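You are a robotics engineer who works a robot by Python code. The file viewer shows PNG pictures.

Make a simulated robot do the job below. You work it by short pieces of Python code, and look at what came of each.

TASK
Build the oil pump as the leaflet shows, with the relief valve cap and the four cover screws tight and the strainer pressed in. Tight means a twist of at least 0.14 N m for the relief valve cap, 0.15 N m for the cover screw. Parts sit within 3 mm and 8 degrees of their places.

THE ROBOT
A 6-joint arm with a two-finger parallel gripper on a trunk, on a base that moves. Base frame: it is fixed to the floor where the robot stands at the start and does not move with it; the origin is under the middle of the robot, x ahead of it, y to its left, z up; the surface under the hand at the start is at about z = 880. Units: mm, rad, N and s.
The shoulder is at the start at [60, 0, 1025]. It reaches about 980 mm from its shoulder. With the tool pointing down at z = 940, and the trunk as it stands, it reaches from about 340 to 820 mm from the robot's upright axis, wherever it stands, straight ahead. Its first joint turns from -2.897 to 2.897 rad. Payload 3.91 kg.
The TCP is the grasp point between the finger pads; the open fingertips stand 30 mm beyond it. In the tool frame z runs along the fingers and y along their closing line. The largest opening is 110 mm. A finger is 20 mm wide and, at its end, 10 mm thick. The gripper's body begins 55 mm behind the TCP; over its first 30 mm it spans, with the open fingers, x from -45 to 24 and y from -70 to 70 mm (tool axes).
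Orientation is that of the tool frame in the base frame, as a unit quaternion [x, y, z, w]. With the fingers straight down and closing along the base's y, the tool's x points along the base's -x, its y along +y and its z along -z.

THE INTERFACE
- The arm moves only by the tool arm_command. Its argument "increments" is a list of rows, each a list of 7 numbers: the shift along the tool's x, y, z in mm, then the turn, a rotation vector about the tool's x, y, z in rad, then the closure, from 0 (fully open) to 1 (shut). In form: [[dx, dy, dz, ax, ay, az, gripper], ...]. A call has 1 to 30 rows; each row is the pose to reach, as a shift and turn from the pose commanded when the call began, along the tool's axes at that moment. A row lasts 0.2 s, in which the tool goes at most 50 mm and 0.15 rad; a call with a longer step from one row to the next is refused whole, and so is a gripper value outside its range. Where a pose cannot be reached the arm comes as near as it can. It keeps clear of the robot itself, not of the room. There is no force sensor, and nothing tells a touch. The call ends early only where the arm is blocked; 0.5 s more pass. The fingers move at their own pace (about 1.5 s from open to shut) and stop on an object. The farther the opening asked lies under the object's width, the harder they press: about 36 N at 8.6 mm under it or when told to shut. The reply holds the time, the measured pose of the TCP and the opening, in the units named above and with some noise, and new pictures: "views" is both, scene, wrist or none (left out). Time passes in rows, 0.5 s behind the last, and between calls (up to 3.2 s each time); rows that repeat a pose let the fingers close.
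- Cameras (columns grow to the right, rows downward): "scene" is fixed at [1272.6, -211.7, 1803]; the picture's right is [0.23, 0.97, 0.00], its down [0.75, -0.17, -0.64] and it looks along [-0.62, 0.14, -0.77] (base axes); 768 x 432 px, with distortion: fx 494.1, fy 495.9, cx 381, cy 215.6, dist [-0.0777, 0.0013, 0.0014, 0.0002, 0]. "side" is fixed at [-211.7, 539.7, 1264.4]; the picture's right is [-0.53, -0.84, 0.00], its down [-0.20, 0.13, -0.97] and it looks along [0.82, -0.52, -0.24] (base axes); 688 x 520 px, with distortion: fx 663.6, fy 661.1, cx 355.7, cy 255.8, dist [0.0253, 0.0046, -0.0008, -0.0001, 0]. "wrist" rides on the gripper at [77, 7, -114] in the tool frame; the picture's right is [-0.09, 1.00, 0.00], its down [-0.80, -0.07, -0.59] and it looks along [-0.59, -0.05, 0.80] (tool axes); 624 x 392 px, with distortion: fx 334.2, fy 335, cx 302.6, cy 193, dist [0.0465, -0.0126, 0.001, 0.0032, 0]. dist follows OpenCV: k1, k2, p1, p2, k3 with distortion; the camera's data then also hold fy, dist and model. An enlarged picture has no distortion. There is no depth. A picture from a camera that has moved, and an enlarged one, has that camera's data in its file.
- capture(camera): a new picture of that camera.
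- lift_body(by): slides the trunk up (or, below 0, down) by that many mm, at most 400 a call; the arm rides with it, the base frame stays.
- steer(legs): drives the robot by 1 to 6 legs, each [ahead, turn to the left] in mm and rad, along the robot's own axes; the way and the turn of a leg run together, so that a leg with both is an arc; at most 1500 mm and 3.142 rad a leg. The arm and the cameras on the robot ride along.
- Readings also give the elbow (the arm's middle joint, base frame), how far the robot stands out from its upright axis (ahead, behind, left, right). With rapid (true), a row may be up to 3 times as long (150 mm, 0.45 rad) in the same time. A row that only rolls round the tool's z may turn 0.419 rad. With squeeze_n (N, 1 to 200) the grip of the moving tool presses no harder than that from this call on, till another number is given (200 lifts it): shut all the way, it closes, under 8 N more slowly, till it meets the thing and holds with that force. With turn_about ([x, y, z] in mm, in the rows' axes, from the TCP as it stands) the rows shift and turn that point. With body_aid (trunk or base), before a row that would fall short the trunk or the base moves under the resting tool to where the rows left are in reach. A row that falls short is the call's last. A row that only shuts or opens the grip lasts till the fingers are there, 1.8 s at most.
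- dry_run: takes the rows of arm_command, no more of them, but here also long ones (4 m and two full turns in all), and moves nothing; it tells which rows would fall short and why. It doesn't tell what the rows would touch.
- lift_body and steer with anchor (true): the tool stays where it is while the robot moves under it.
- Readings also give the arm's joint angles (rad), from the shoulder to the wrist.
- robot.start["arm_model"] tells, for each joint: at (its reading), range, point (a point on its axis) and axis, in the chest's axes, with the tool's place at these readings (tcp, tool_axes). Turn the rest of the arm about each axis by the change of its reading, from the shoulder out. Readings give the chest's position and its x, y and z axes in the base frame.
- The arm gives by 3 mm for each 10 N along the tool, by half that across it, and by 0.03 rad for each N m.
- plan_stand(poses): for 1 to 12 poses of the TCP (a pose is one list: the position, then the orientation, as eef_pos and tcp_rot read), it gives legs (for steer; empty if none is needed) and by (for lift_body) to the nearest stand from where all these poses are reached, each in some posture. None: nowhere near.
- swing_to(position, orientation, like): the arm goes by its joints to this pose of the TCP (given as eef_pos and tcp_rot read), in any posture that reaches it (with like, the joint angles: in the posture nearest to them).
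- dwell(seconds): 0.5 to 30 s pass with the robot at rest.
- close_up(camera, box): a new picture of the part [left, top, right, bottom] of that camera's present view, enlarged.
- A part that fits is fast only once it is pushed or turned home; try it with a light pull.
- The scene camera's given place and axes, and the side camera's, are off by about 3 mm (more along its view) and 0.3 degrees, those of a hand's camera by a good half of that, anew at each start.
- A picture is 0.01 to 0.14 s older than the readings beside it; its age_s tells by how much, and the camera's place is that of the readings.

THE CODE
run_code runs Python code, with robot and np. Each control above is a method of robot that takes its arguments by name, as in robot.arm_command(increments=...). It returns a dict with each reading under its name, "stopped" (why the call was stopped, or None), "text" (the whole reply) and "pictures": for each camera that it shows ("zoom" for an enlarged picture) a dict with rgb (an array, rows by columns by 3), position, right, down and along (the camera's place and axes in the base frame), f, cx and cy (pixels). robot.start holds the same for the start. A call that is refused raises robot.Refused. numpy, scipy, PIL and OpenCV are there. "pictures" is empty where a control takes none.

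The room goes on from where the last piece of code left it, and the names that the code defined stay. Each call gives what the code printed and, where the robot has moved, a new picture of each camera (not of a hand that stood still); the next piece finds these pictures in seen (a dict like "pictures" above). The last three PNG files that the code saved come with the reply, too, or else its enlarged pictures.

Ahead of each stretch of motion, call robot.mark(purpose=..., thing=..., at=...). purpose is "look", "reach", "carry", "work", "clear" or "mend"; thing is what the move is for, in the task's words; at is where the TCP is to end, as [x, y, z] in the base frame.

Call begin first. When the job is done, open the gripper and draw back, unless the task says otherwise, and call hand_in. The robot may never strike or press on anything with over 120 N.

Request:
begin()

```text
The code runs in /workdir/runs/start0.
t: 0.0
eef_pos: [428.4, -34.8, 1197.8]
tcp_rot: [0.0, 1.0, 0.0, 0.0]
finger_gap: 109.9
joint angles: [0.094, -0.098, 0.0, 1.834, 0.0, 1.407, -0.094]
elbow: [56.9, -1.9, 1428.1]
trunk travel left (down, up): [-450.0, 160.0]
robot x, y, heading: [-0.4, -0.9, 0.001]
stands out: [473.0, 260.0, 263.0, 263.0]
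chest position: [0.3, -0.0, 1024.9]
chest axes: [[1.0, 0.0, 0.0], [0.0, 1.0, 0.0], [0.0, 0.0, 1.0]]
at 0 s; pictures: scene, wrist, side
```

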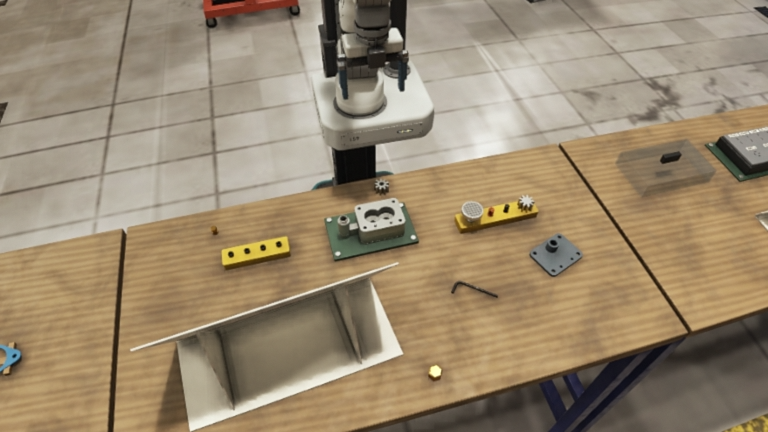

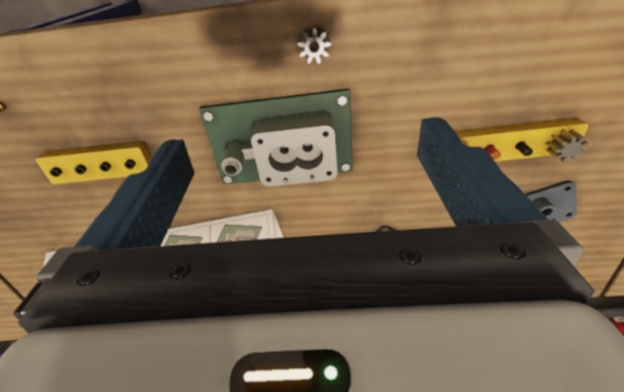

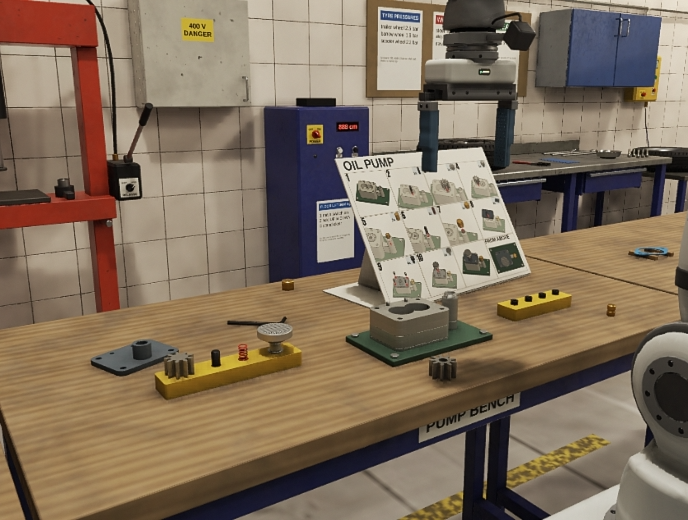

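```python
from PIL import Image
import cv2, json
def save(p, name, scale=1):
    im = Image.fromarray(np.asarray(p['rgb']).astype(np.uint8))
    if scale!=1: im = im.resize((int(im.width*scale), int(im.height*scale)), Image.LANCZOS)
    im.save(name)
r = robot.close_up(camera='side', box=[330,140,540,310])
print(r['text'])
p=r['pictures']['zoom']; print(p['rgb'].shape, {k:v for k,v in p.items() if k!='rgb'})
save(p,'a.png')
print(robot.start.keys())
print(robot.start['arm_model'])
```

```text
3.03 times; it has an f, cx and cy of its own
(516, 688, 3) {'position': array([-211.7,  539.7, 1264.4]), 'right': array([-0.5349, -0.8449,  0.    ]), 'down': array([-0.2019,  0.1278, -0.971 ]), 'along': array([ 0.8204, -0.5195, -0.2389]), 'f': 2008.3, 'cx': 104.5, 'cy': 351.3, 'age_s': 0.017}
dict_keys(['stopped', 'text', 't', 'eef_pos', 'tcp_rot', 'finger_gap', 'joint angles', 'elbow', 'trunk travel left (down, up)', 'robot x, y, heading', 'stands out', 'chest position', 'chest axes', 'pictures', 'arm_model'])
{'at': [0.0946, -0.09809, 0.0, 1.83364, -0.00017, 1.40604, -0.09442], 'range': [[-2.86234, 2.86234], [-1.46608, 2.05949], [0.0, 0.0], [0.03491, 2.56563], [-2.86234, 2.86234], [-2.00713, 2.00713], [-3.00197, 3.00197]], 'point': [[60.0, 0.0, -159.8], [60.0, 0.0, 0.2], [48.2, 1.1, 119.6], [58.4, 0.1, 401.9], [180.8, -11.5, 419.8], [427.9, -35.0, 378.6], [427.9, -35.0, 308.6]], 'axis': [[0.0, 0.0, -1.0], [0.0945, 0.9955, 0.0], [0.0, 0.0, 0.0], [0.0945, 0.9955, 0.0], [0.9821, -0.0932, -0.1639], [0.0945, 0.9955, -0.0001], [0.0001, -0.0001, -1.0]], 'slides': [False, False, False, False, False, False, False], 'tcp': [427.9, -35.0, 173.6], 'tool_axes': [[-1.0, 0.0002, -0.0001], [0.0002, 1.0, -0.0001], [0.0001, -0.0001, -1.0]]}
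at 0 s; pictures: a.png
```

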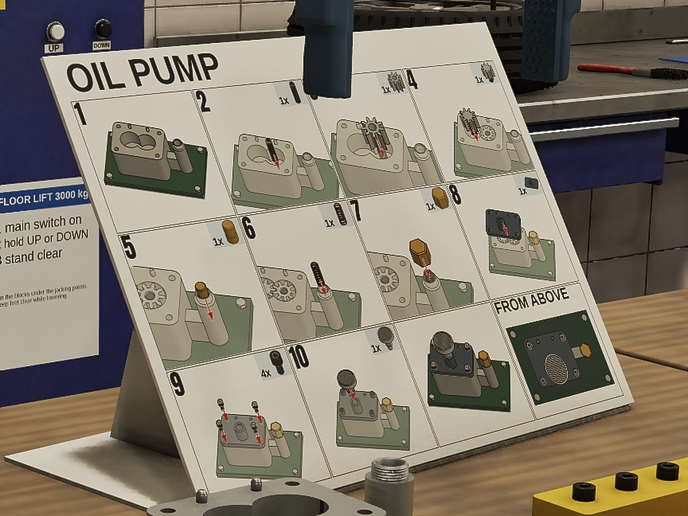

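```python
def zoom(cam, box, name=None, scale=1):
    r = robot.close_up(camera=cam, box=[int(b) for b in box])
    p = r['pictures']['zoom']
    if name: save(p,name,scale)
    return p
p=zoom('side',[345,160,440,235],'a.png',1.5)
p=zoom('side',[420,150,515,225],'b.png',1.5)
p=zoom('side',[360,200,455,275],'c.png',1.5)
```

```text
at 0 s; pictures: a.png, b.png, c.png
```

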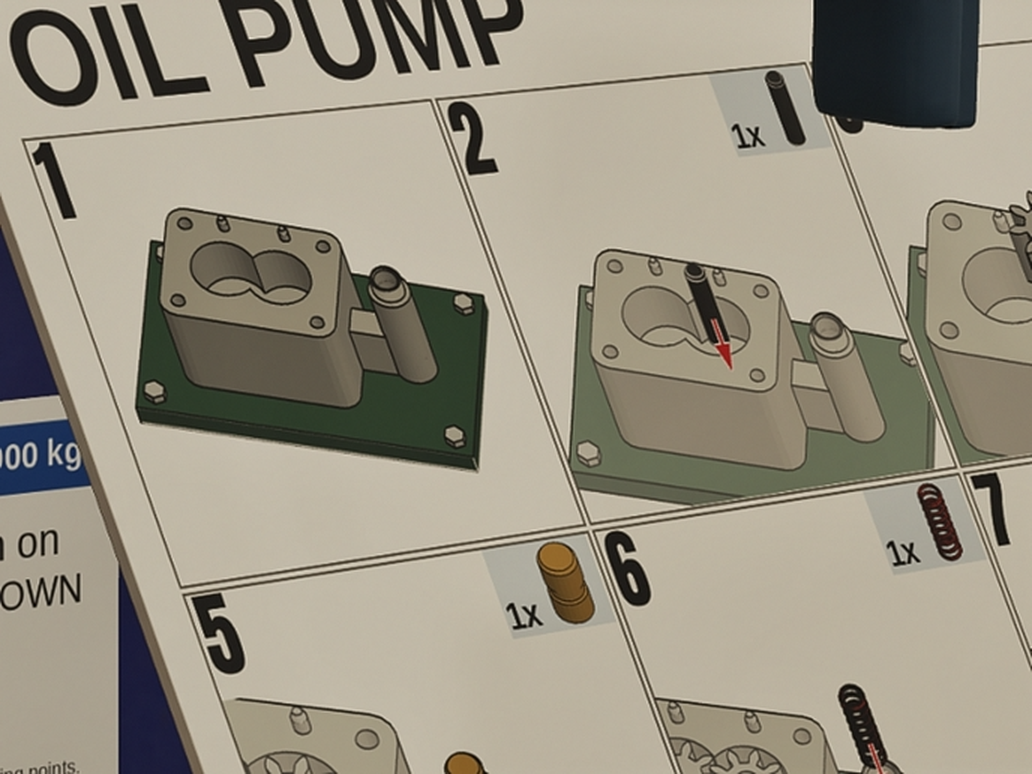

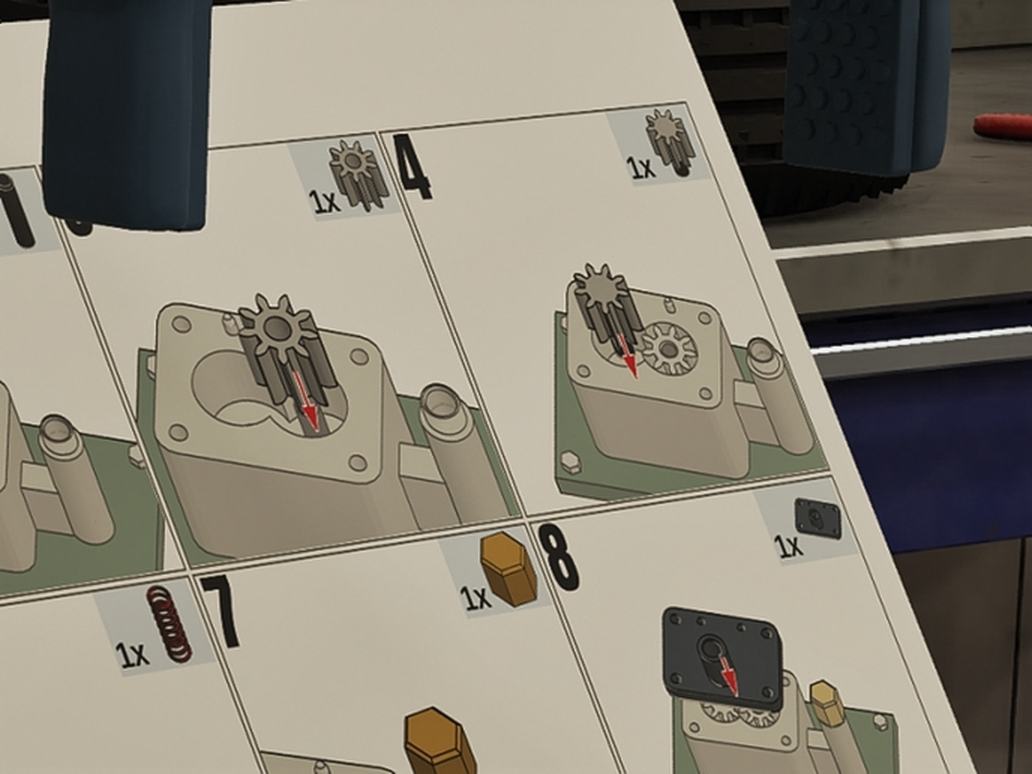

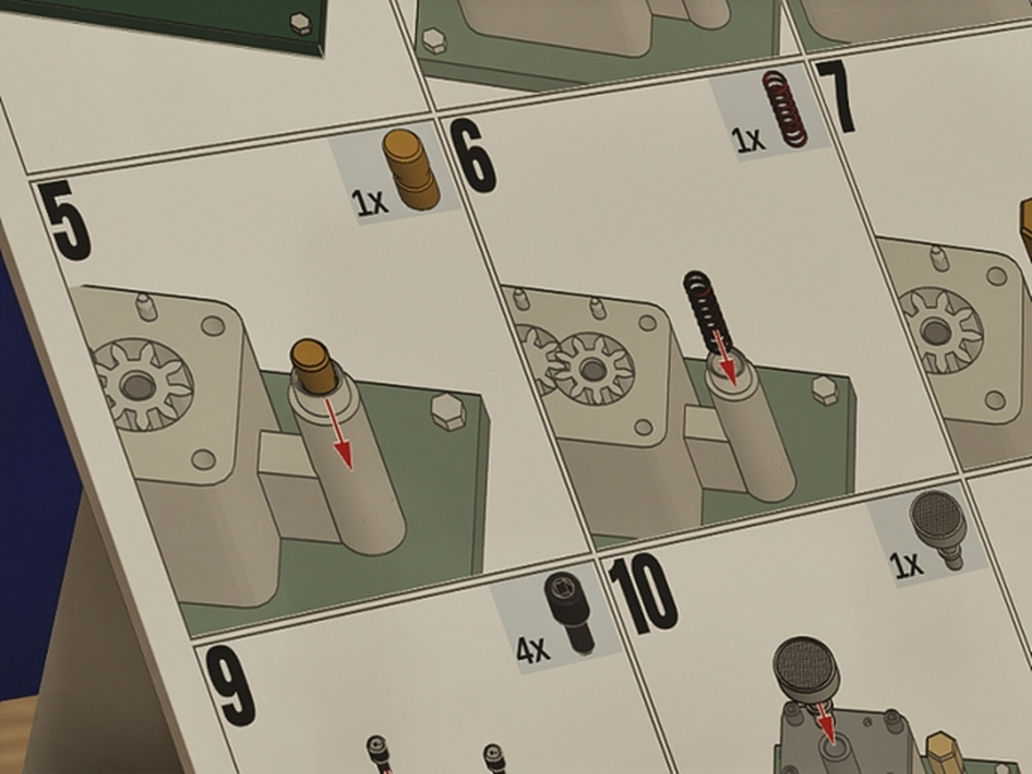

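```python
p=zoom('side',[430,190,525,265],'a.png',1.5)
p=zoom('side',[375,235,470,310],'b.png',1.5)
p=zoom('side',[440,220,535,295],'c.png',1.5)
```

```text
at 0 s; pictures: a.png, b.png, c.png
```

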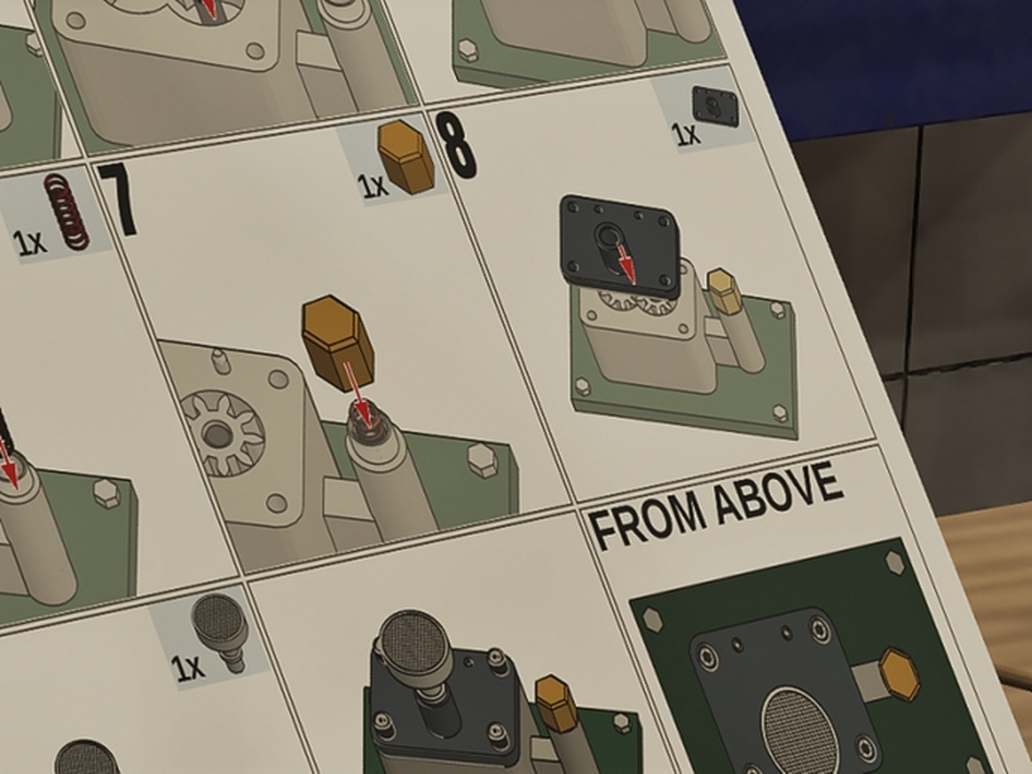

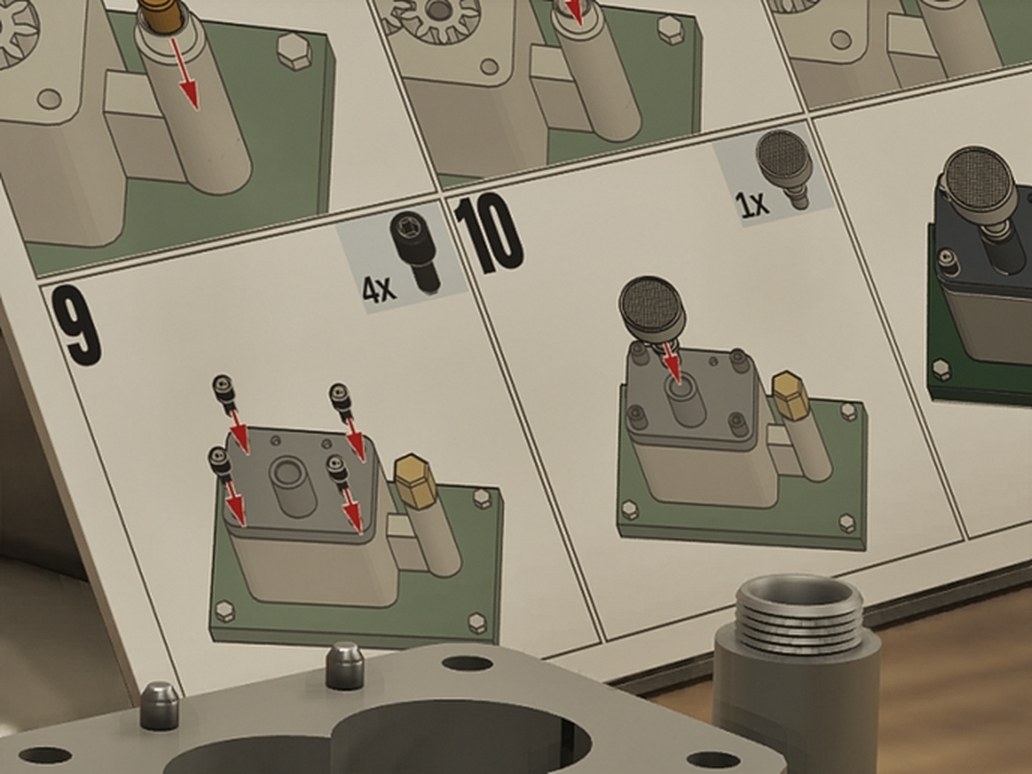

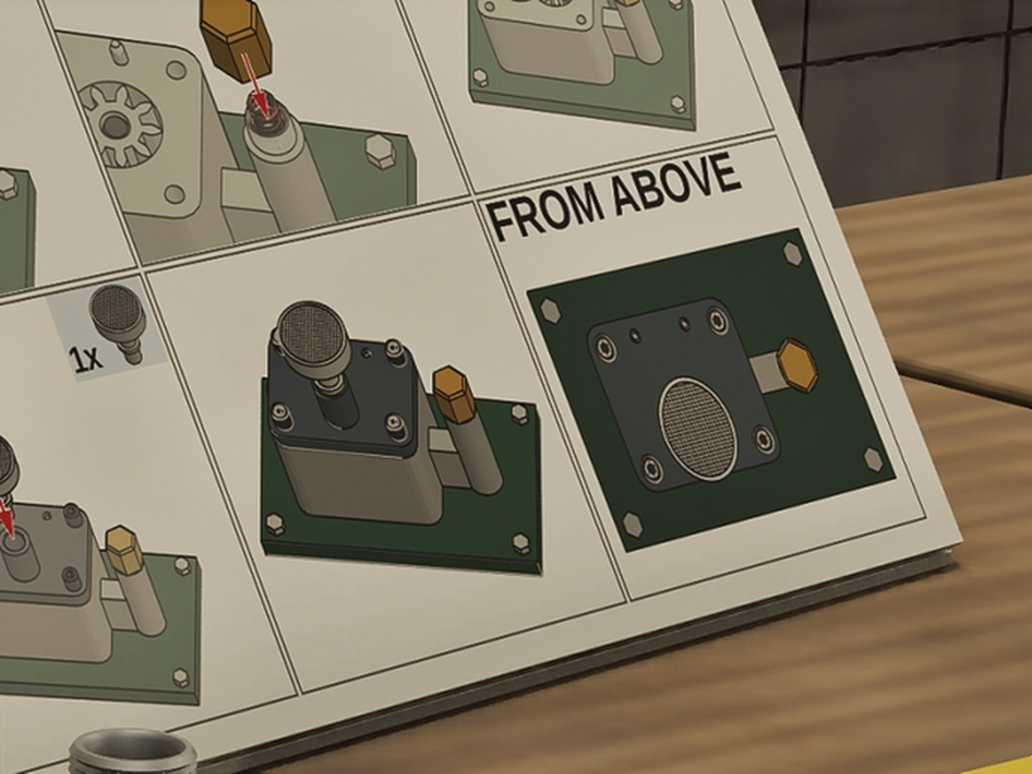

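```python
Z={}
Z['s_body']=zoom('side',[340,270,500,390],'a.png',1.5)
Z['s_rack']=zoom('side',[150,300,310,420],'b.png',1.5)
Z['s_screws']=zoom('side',[490,250,630,355],'c.png',1.5)
```

```text
at 0 s; pictures: a.png, b.png, c.png
```

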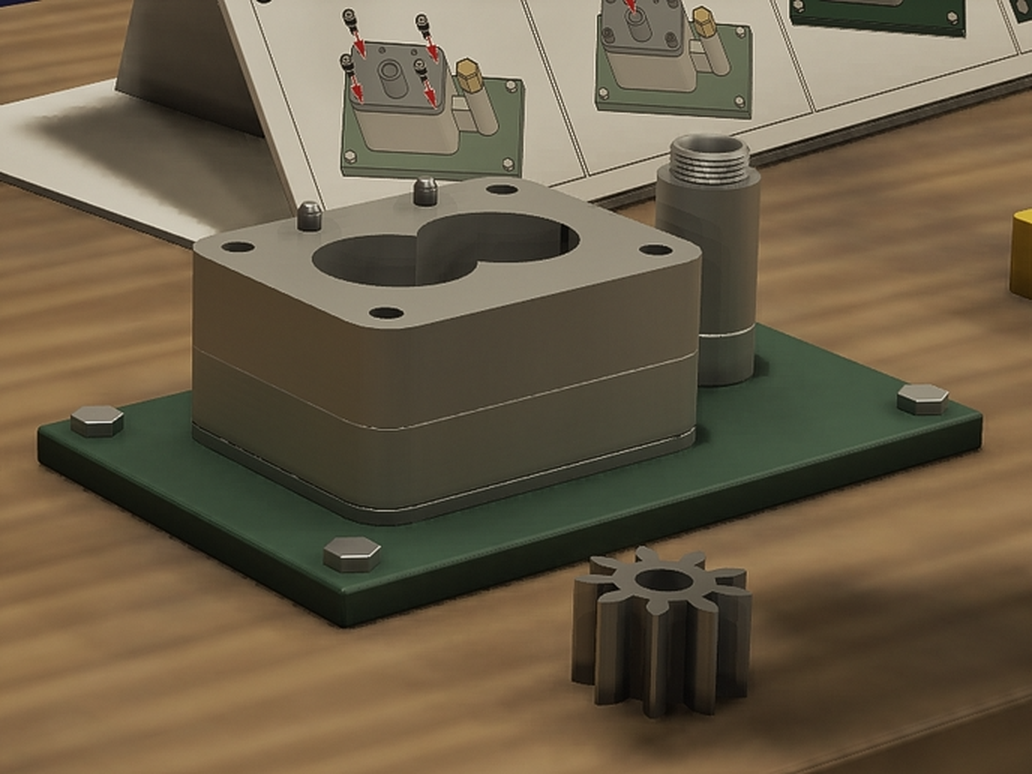

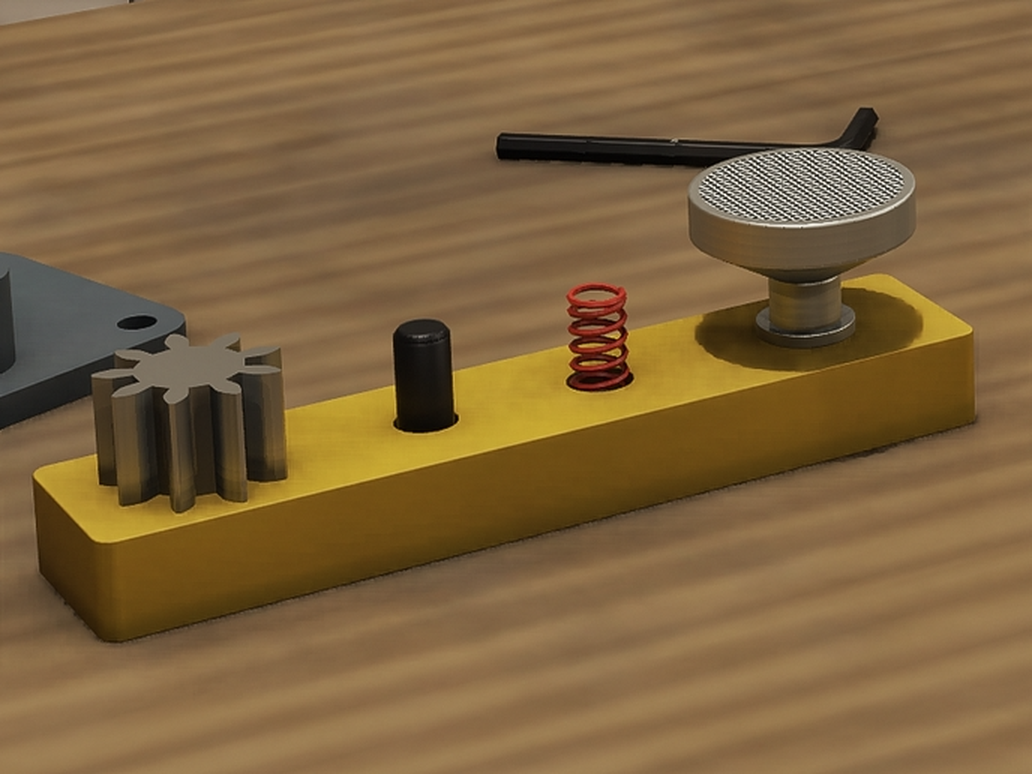

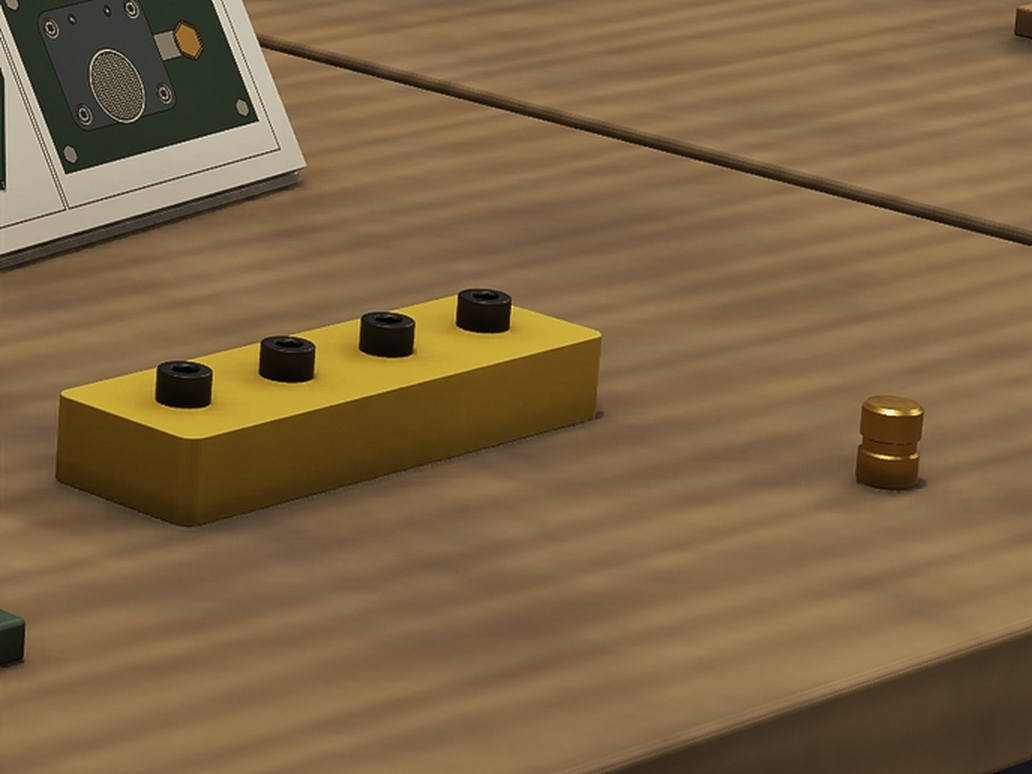

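```python
Z['c_body']=zoom('scene',[310,170,438,266],'a.png',1.5)
Z['c_rack']=zoom('scene',[440,180,600,300],'b.png',1.5)
Z['c_screws']=zoom('scene',[190,200,318,290],'c.png',1.5)
for k in Z: print(k, Z[k]['rgb'].shape, Z[k]['f'],Z[k]['cx'],Z[k]['cy'])
```

```text
s_body (516, 688, 3) 2844.4 68.6 -61.0
s_rack (516, 688, 3) 2844.4 881.4 -189.9
s_screws (516, 688, 3) 3250.5 -653.5 28.5
c_body (435, 768, 3) 2243.1 415.7 206.8
c_rack (435, 768, 3) 1768.0 -120.4 129.4
c_screws (435, 768, 3) 2366.5 998.7 75.9
at 0 s; pictures: a.png, b.png, c.png
```

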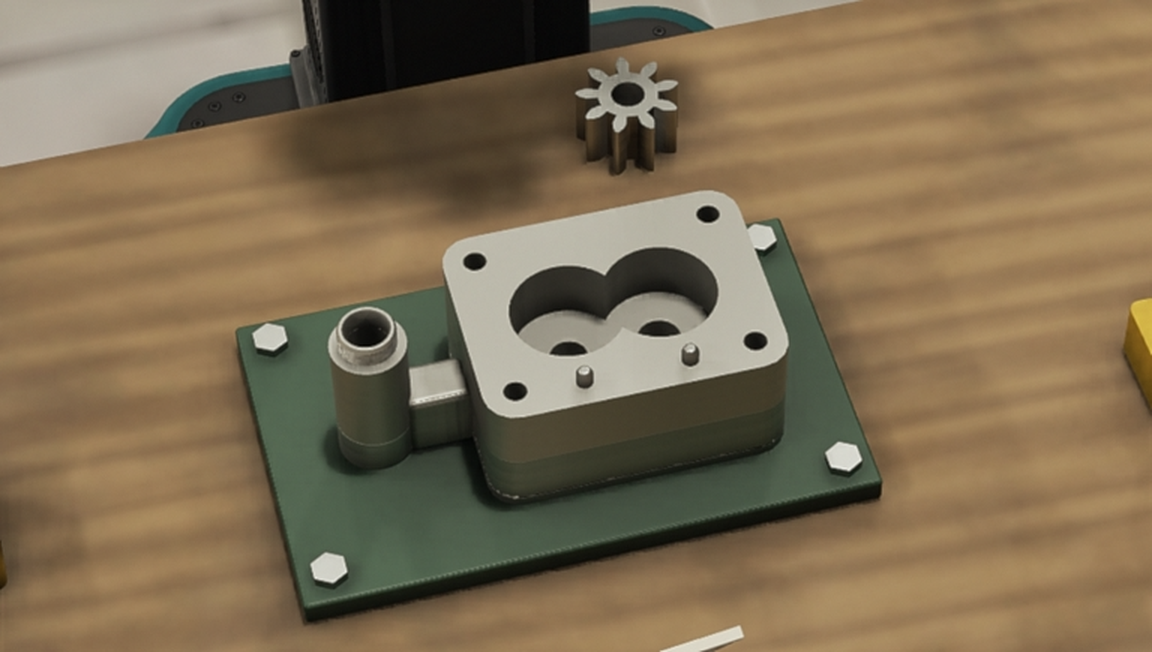

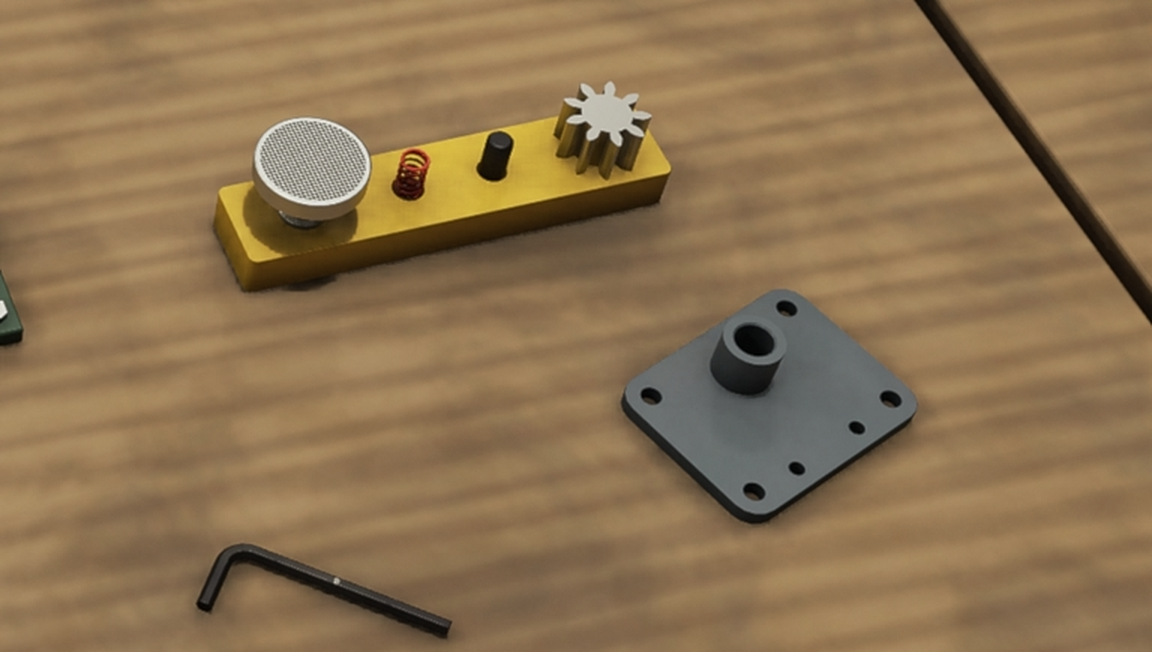

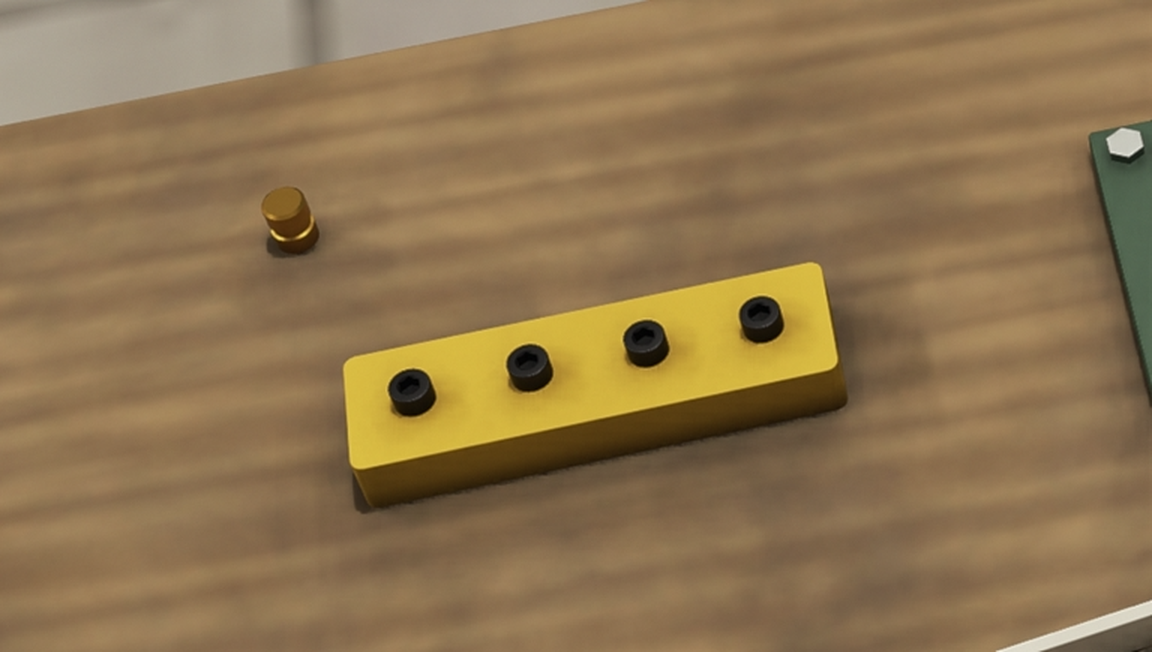

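```python
Z['c_cap']=zoom('scene',[371,336,499,408],'a.png',1.5)
Z['s_cap']=zoom('side',[230,255,345,342],'b.png',1.5)
Z['w_body']=zoom('wrist',[190,75,370,195],'c.png',1.5)
for k in Z: print(k, Z[k]['rgb'].shape, {a:b for a,b in Z[k].items() if a!='rgb'})
print({a:b for a,b in robot.start['pictures']['wrist'].items() if a!='rgb'})
print({a:b for a,b in robot.start['pictures']['scene'].items() if a!='rgb'})
```

```text
s_body (516, 688, 3) {'position': array([-211.7,  539.7, 1264.4]), 'right': array([-0.5349, -0.8449,  0.    ]), 'down': array([-0.2019,  0.1278, -0.971 ]), 'along': array([ 0.8204, -0.5195, -0.2389]), 'f': 2844.4, 'cx': 68.6, 'cy': -61.0, 'age_s': 0.017}
s_rack (516, 688, 3) {'position': array([-211.7,  539.7, 1264.4]), 'right': array([-0.5349, -0.8449,  0.    ]), 'down': array([-0.2019,  0.1278, -0.971 ]), 'along': array([ 0.8204, -0.5195, -0.2389]), 'f': 2844.4, 'cx': 881.4, 'cy': -189.9, 'age_s': 0.017}
s_screws (516, 688, 3) {'position': array([-211.7,  539.7, 1264.4]), 'right': array([-0.5349, -0.8449,  0.    ]), 'down': array([-0.2019,  0.1278, -0.971 ]), 'along': array([ 0.8204, -0.5195, -0.2389]), 'f': 3250.5, 'cx': -653.5, 'cy': 28.5, 'age_s': 0.017}
c_body (435, 768, 3) {'position': array([1272.6, -211.7, 1803. ]), 'right': array([0.2252, 0.9743, 0.    ]), 'down': array([ 0.7485, -0.173 , -0.6402]), 'along': array([-0.6237,  0.1442, -0.7682]), 'f': 2243.1, 'cx': 415.7, 'cy': 206.8, 'age_s': 0.026}
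c_rack (435, 768, 3) {'position': array([1272.6, -211.7, 1803. ]), 'right': array([0.2252, 0.9743, 0.    ]), 'down': array([ 0.7485, -0.173 , -0.6402]), 'along': array([-0.6237,  0.1442, -0.7682]), 'f': 1768.0, 'cx': -120.4, 'cy': 129.4, 'age_s': 0.026}
c_screws (435, 768, 3) {'position': array([1272.6, -211.7, 1803. ]), 'right': array([0.2252, 0.9743, 0.    ]), 'down': array([ 0.7485, -0.173 , -0.6402]), 'along': array([-0.6237,  0.1442, -0.7682]), 'f': 2366.5, 'cx': 998.7, 'cy': 75.9, 'age_s': 0.026}
c_cap (435, 768, 3) {'position': array([1272.6, -211.7, 1803. ]), 'right': array([0.2252, 0.9743, 0.    ]), 'down': array([ 0.7485, -0.173 , -0.6402]), 'along': array([-0.6237,  0.1442, -0.7682]), 'f': 2900.7, 'cx': 62.1, 'cy': -706.9, 'age_s': 0.026}
s_cap (516, 688, 3) {'position': array([-211.7,  539.7, 1264.4]), 'right': array([-0.5349, -0.8449,  0.    ]), 'down': array([-0.2019,  0.1278, -0.971 ]), 'along': array([ 0.8204, -0.5195, -0.2389]), 'f': 3920.2, 'cx': 746.3, 'cy': 4.8, 'age_s': 0.017}
w_body (388, 624, 3) {'position': array([ 350.9,  -26.3, 1311.6]), 'right': array([ 0.0889,  0.996 , -0.0013]), 'down': array([ 0.8003, -0.0707,  0.5953]), 'along': array([ 0.5929, -0.054 , -0.8035]), 'f': 1088.7, 'cx': 385.6, 'cy': 381.8, 'age_s': 0.032}
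{'position': array([ 350.9,  -26.3, 1311.6]), 'right': array([ 0.0889,  0.996 , -0.0013]), 'down': array([ 0.8003, -0.0707,  0.5953]), 'along': array([ 0.5929, -0.054 , -0.8035]), 'f': 334.2, 'cx': 302.6, 'cy': 193.0, 'fy': 335.0, 'dist': array([ 0.0465, -0.0126,  0.001 ,  0.0032,  0.    ]), 'model': 'radial', 'age_s': 0.032}
{'position': array([1272.6, -211.7, 1803. ]), 'right': array([0.2252, 0.9743, 0.    ]), 'down': array([ 0.7485, -0.173 , -0.6402]), 'along': array([-0.6237,  0.1442, -0.7682]), 'f': 494.1, 'cx': 381.0, 'cy': 215.6, 'fy': 495.9, 'dist': array([-0.0777,  0.0013,  0.0014,  0.0002,  0.    ]), 'model': 'radial', 'age_s': 0.026}
at 0 s; pictures: a.png, b.png, c.png
```

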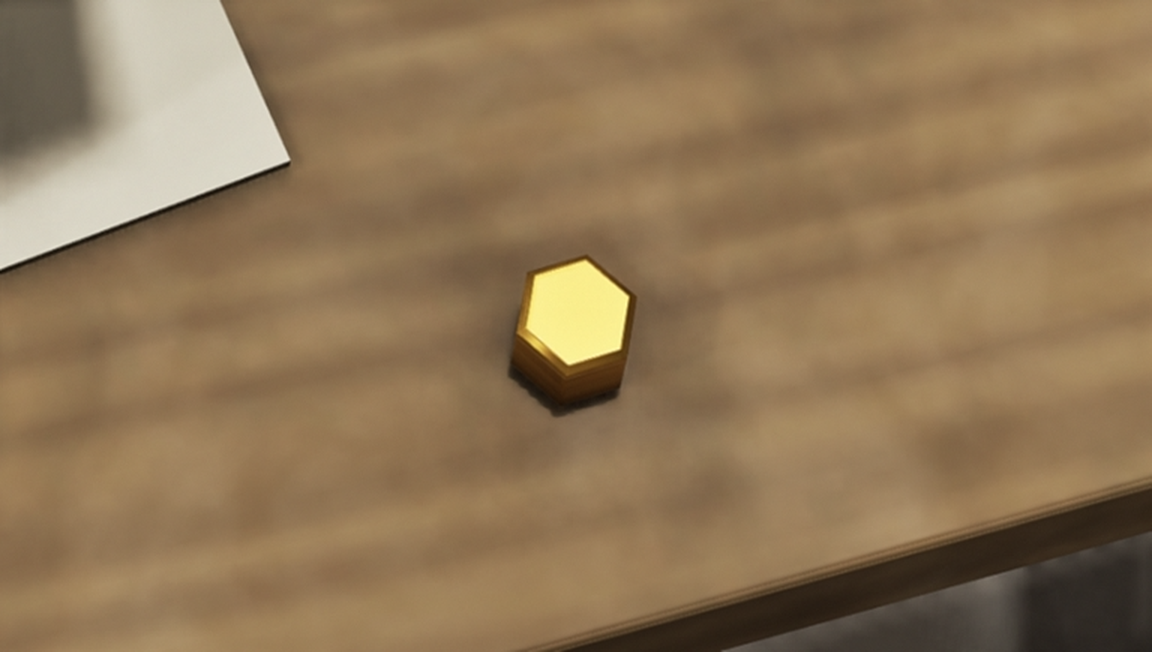

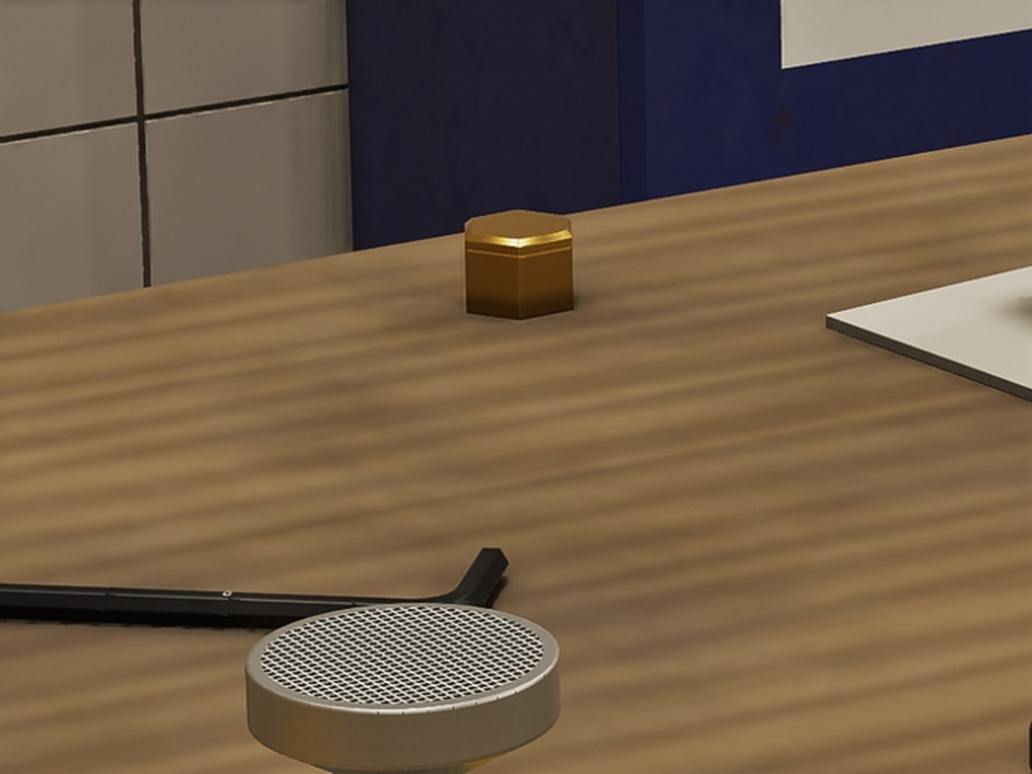

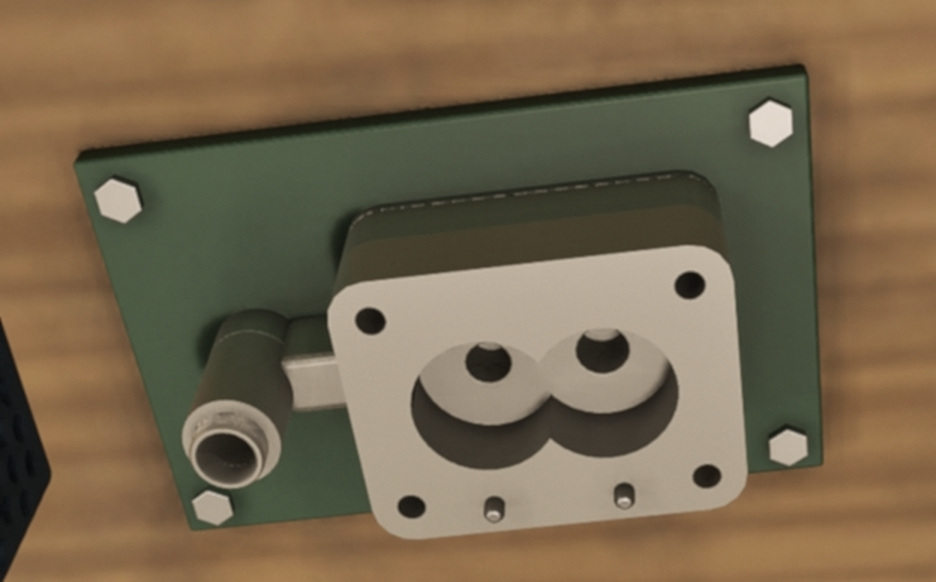

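```python
from scipy.spatial.transform import Rotation as Rot
from scipy.optimize import least_squares
np.set_printoptions(precision=2, suppress=True, linewidth=160)
def camR(p): return np.array([p['right'],p['down'],p['along']],float)
def ray(p,uv):
    d = np.array([(uv[0]-p['cx'])/p['f'],(uv[1]-p['cy'])/p['f'],1.0]) @ camR(p)
    return np.array(p['position'],float), d/np.linalg.norm(d)
def proj(p,X):
    c = (np.atleast_2d(X)-p['position']) @ camR(p).T
    uv = np.stack([p['f']*c[:,0]/c[:,2]+p['cx'], p['f']*c[:,1]/c[:,2]+p['cy']],1)
    return uv if np.ndim(X)>1 else uv[0]
def onz(p,uv,z):
    o,d = ray(p,uv); return o+d*(z-o[2])/d[2]
def tri(obs):
    A=np.zeros((3,3)); b=np.zeros(3)
    for p,uv in obs:
        o,d=ray(p,uv); M=np.eye(3)-np.outer(d,d); A+=M; b+=M@o
    X=np.linalg.solve(A,b)
    res=[np.linalg.norm(np.cross(X-ray(p,uv)[0],ray(p,uv)[1])) for p,uv in obs]
    return X,np.array(res)
def u(x,y,s=1.5): return np.array([(x+0.5)/s-0.5,(y+0.5)/s-0.5])
F={
'A':[('c_body',474,261),('s_body',656,250),('w_body',370,321)],
'B':[('c_body',707,214),('s_body',386,313),('w_body',689,285)],
'C':[('c_body',755,341),('s_body',237,247),('w_body',707,476)],
'D':[('c_body',514,391),('s_body',501,189),('w_body',411,506)],
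'valve':[('c_body',366,327),('s_body',710,145),('w_body',226,459)],
'bolt1':[('c_body',269,338),('s_body',923,392),('w_body',118,201)],
'bolt2':[('c_body',760,236),('s_body',352,547),('w_body',771,124)],
'bolt3':[('c_body',843,456),('s_body',97,414),('w_body',788,447)],
'idler':[('c_body',628,94),('s_body',663,579)],
'drive':[('c_rack',608,113),('s_rack',187,367)],
'shaft':[('c_rack',499,140),('s_rack',422,327)],
'spring':[('c_rack',415,159),('s_rack',597,294)],
'strainer':[('c_rack',312,162),('s_rack',801,186)],
'plunger':[('c_screws',284,203),('s_screws',893,405)],
'sc1':[('c_screws',761,312),('s_screws',184,369)],
'sc2':[('c_screws',645,336),('s_screws',287,344)],
'sc3':[('c_screws',528,360),('s_screws',387,320)],
'sc4':[('c_screws',410,385),('s_screws',484,297)],
'cap':[('c_cap',578,312),('s_cap',518,223)],
}
for k,v in F.items():
    X,res=tri([(Z[a],u(x,y)) for a,x,y in v]); print(k,X,res)
for i in range(5):
    r=robot.capture(camera='wrist'); p=r['pictures']['wrist']; print(p['position'],p['along'], r.get('eef_pos'))
print(r['text'], r.keys())
```

```text
A [540.68 -95.09 940.77] [0.96 1.25 1.75]
B [538.07 -13.59 940.63] [1.28 1.45 2.2 ]
C [595.79 -11.49 940.49] [1.16 1.5  2.25]
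D [598.34 -93.19 940.62] [0.76 1.53 1.91]
valve [ 570.74 -136.74  952.69] [0.9  1.3  1.71]
bolt1 [ 521.38 -165.58  896.66] [0.83 1.   1.59]
bolt2 [515.3   11.82 896.83] [1.84 1.31 2.63]
bolt3 [616.69  14.99 896.47] [1.4  1.63 2.65]
idler [444.91 -18.45 906.68] [0.34 0.34]
drive [595.68 301.2  928.9 ] [0.11 0.11]
shaft [597.46 250.29 925.94] [0.48 0.48]
spring [598.48 210.82 924.68] [0.26 0.26]
strainer [600.97 160.67 938.65] [0.49 0.49]
plunger [ 488.45 -434.15  901.42] [0.11 0.11]
sc1 [ 575.89 -286.79  912.11] [0.08 0.08]
sc2 [ 577.12 -322.71  912.05] [0.17 0.17]
sc3 [ 578.22 -358.59  911.96] [0.23 0.23]
sc4 [ 579.41 -394.51  911.73] [0.17 0.17]
cap [935.77 -27.18 901.36] [0.38 0.38]
[ 350.9  -26.3 1311.6] [ 0.59 -0.05 -0.8 ] None
[ 350.9  -26.3 1311.6] [ 0.59 -0.05 -0.8 ] None
[ 350.9  -26.3 1311.6] [ 0.59 -0.05 -0.8 ] None
[ 350.9  -26.3 1311.6] [ 0.59 -0.05 -0.8 ] None
[ 350.9  -26.3 1311.6] [ 0.59 -0.05 -0.8 ] None
taken dict_keys(['stopped', 'text', 'taken', 'pictures'])
at 0 s; pictures: none, as the robot has not moved
```

```python
Z['s_hand']=zoom('side',[390,0,560,180],'a.png',1.5)
Z['c_hand']=zoom('scene',[300,0,460,110],'b.png',1.5)
Z['w_all']=zoom('wrist',[0,0,624,392],'c.png',2)
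dn=[0,1,0,0]
print(robot.plan_stand(poses=[[936,-27,915]+dn])['text'])
print(robot.plan_stand(poses=[[936,-27,915]+dn,[570,-137,980]+dn,[445,-18,925]+dn,[488,-434,925]+dn,[596,301,950]+dn,[720,300,920]+dn])['text'])
print(robot.plan_stand(poses=[[936,-27,915]+dn,[570,-137,980]+dn,[540,-13,975]+dn,[580,-394,935]+dn,[600,160,960]+dn,[720,300,920]+dn])['text'])
for nm,uv in dict(edge1=(160,222),edge2=(560,147)).items():
    print(nm,onz(robot.start['pictures']['scene'],uv,881))
S=robot.start['pictures']
print(tri([(S['scene'],(398,264)),(S['side'],(335,159))]),tri([(S['scene'],(132,350)),(S['side'],(481,147))]))
print(onz(S['side'],(388,308),884),onz(S['side'],(530,273),884))
```

```text
legs: [[300.0, 0.0]]
by: -200.0
legs: [[0.0, 0.588], [270.4, 0.0], [0.0, -0.588]]
by: -100.0
legs: [[225.0, 0.0]]
by: -100.0
edge1 [ 423.93 -560.58  881.  ]
edge2 [395.77 495.68 881.  ]
(array([ 843.79,  -84.2 , 1145.98]), array([0.45, 0.45])) (array([ 897.78, -489.07, 1145.41]), array([2.91, 2.91]))
[ 727.57 -124.59  884.  ] [ 760.19 -523.57  884.  ]
at 0 s; pictures: scene, wrist, side, a.png, b.png, c.png
```

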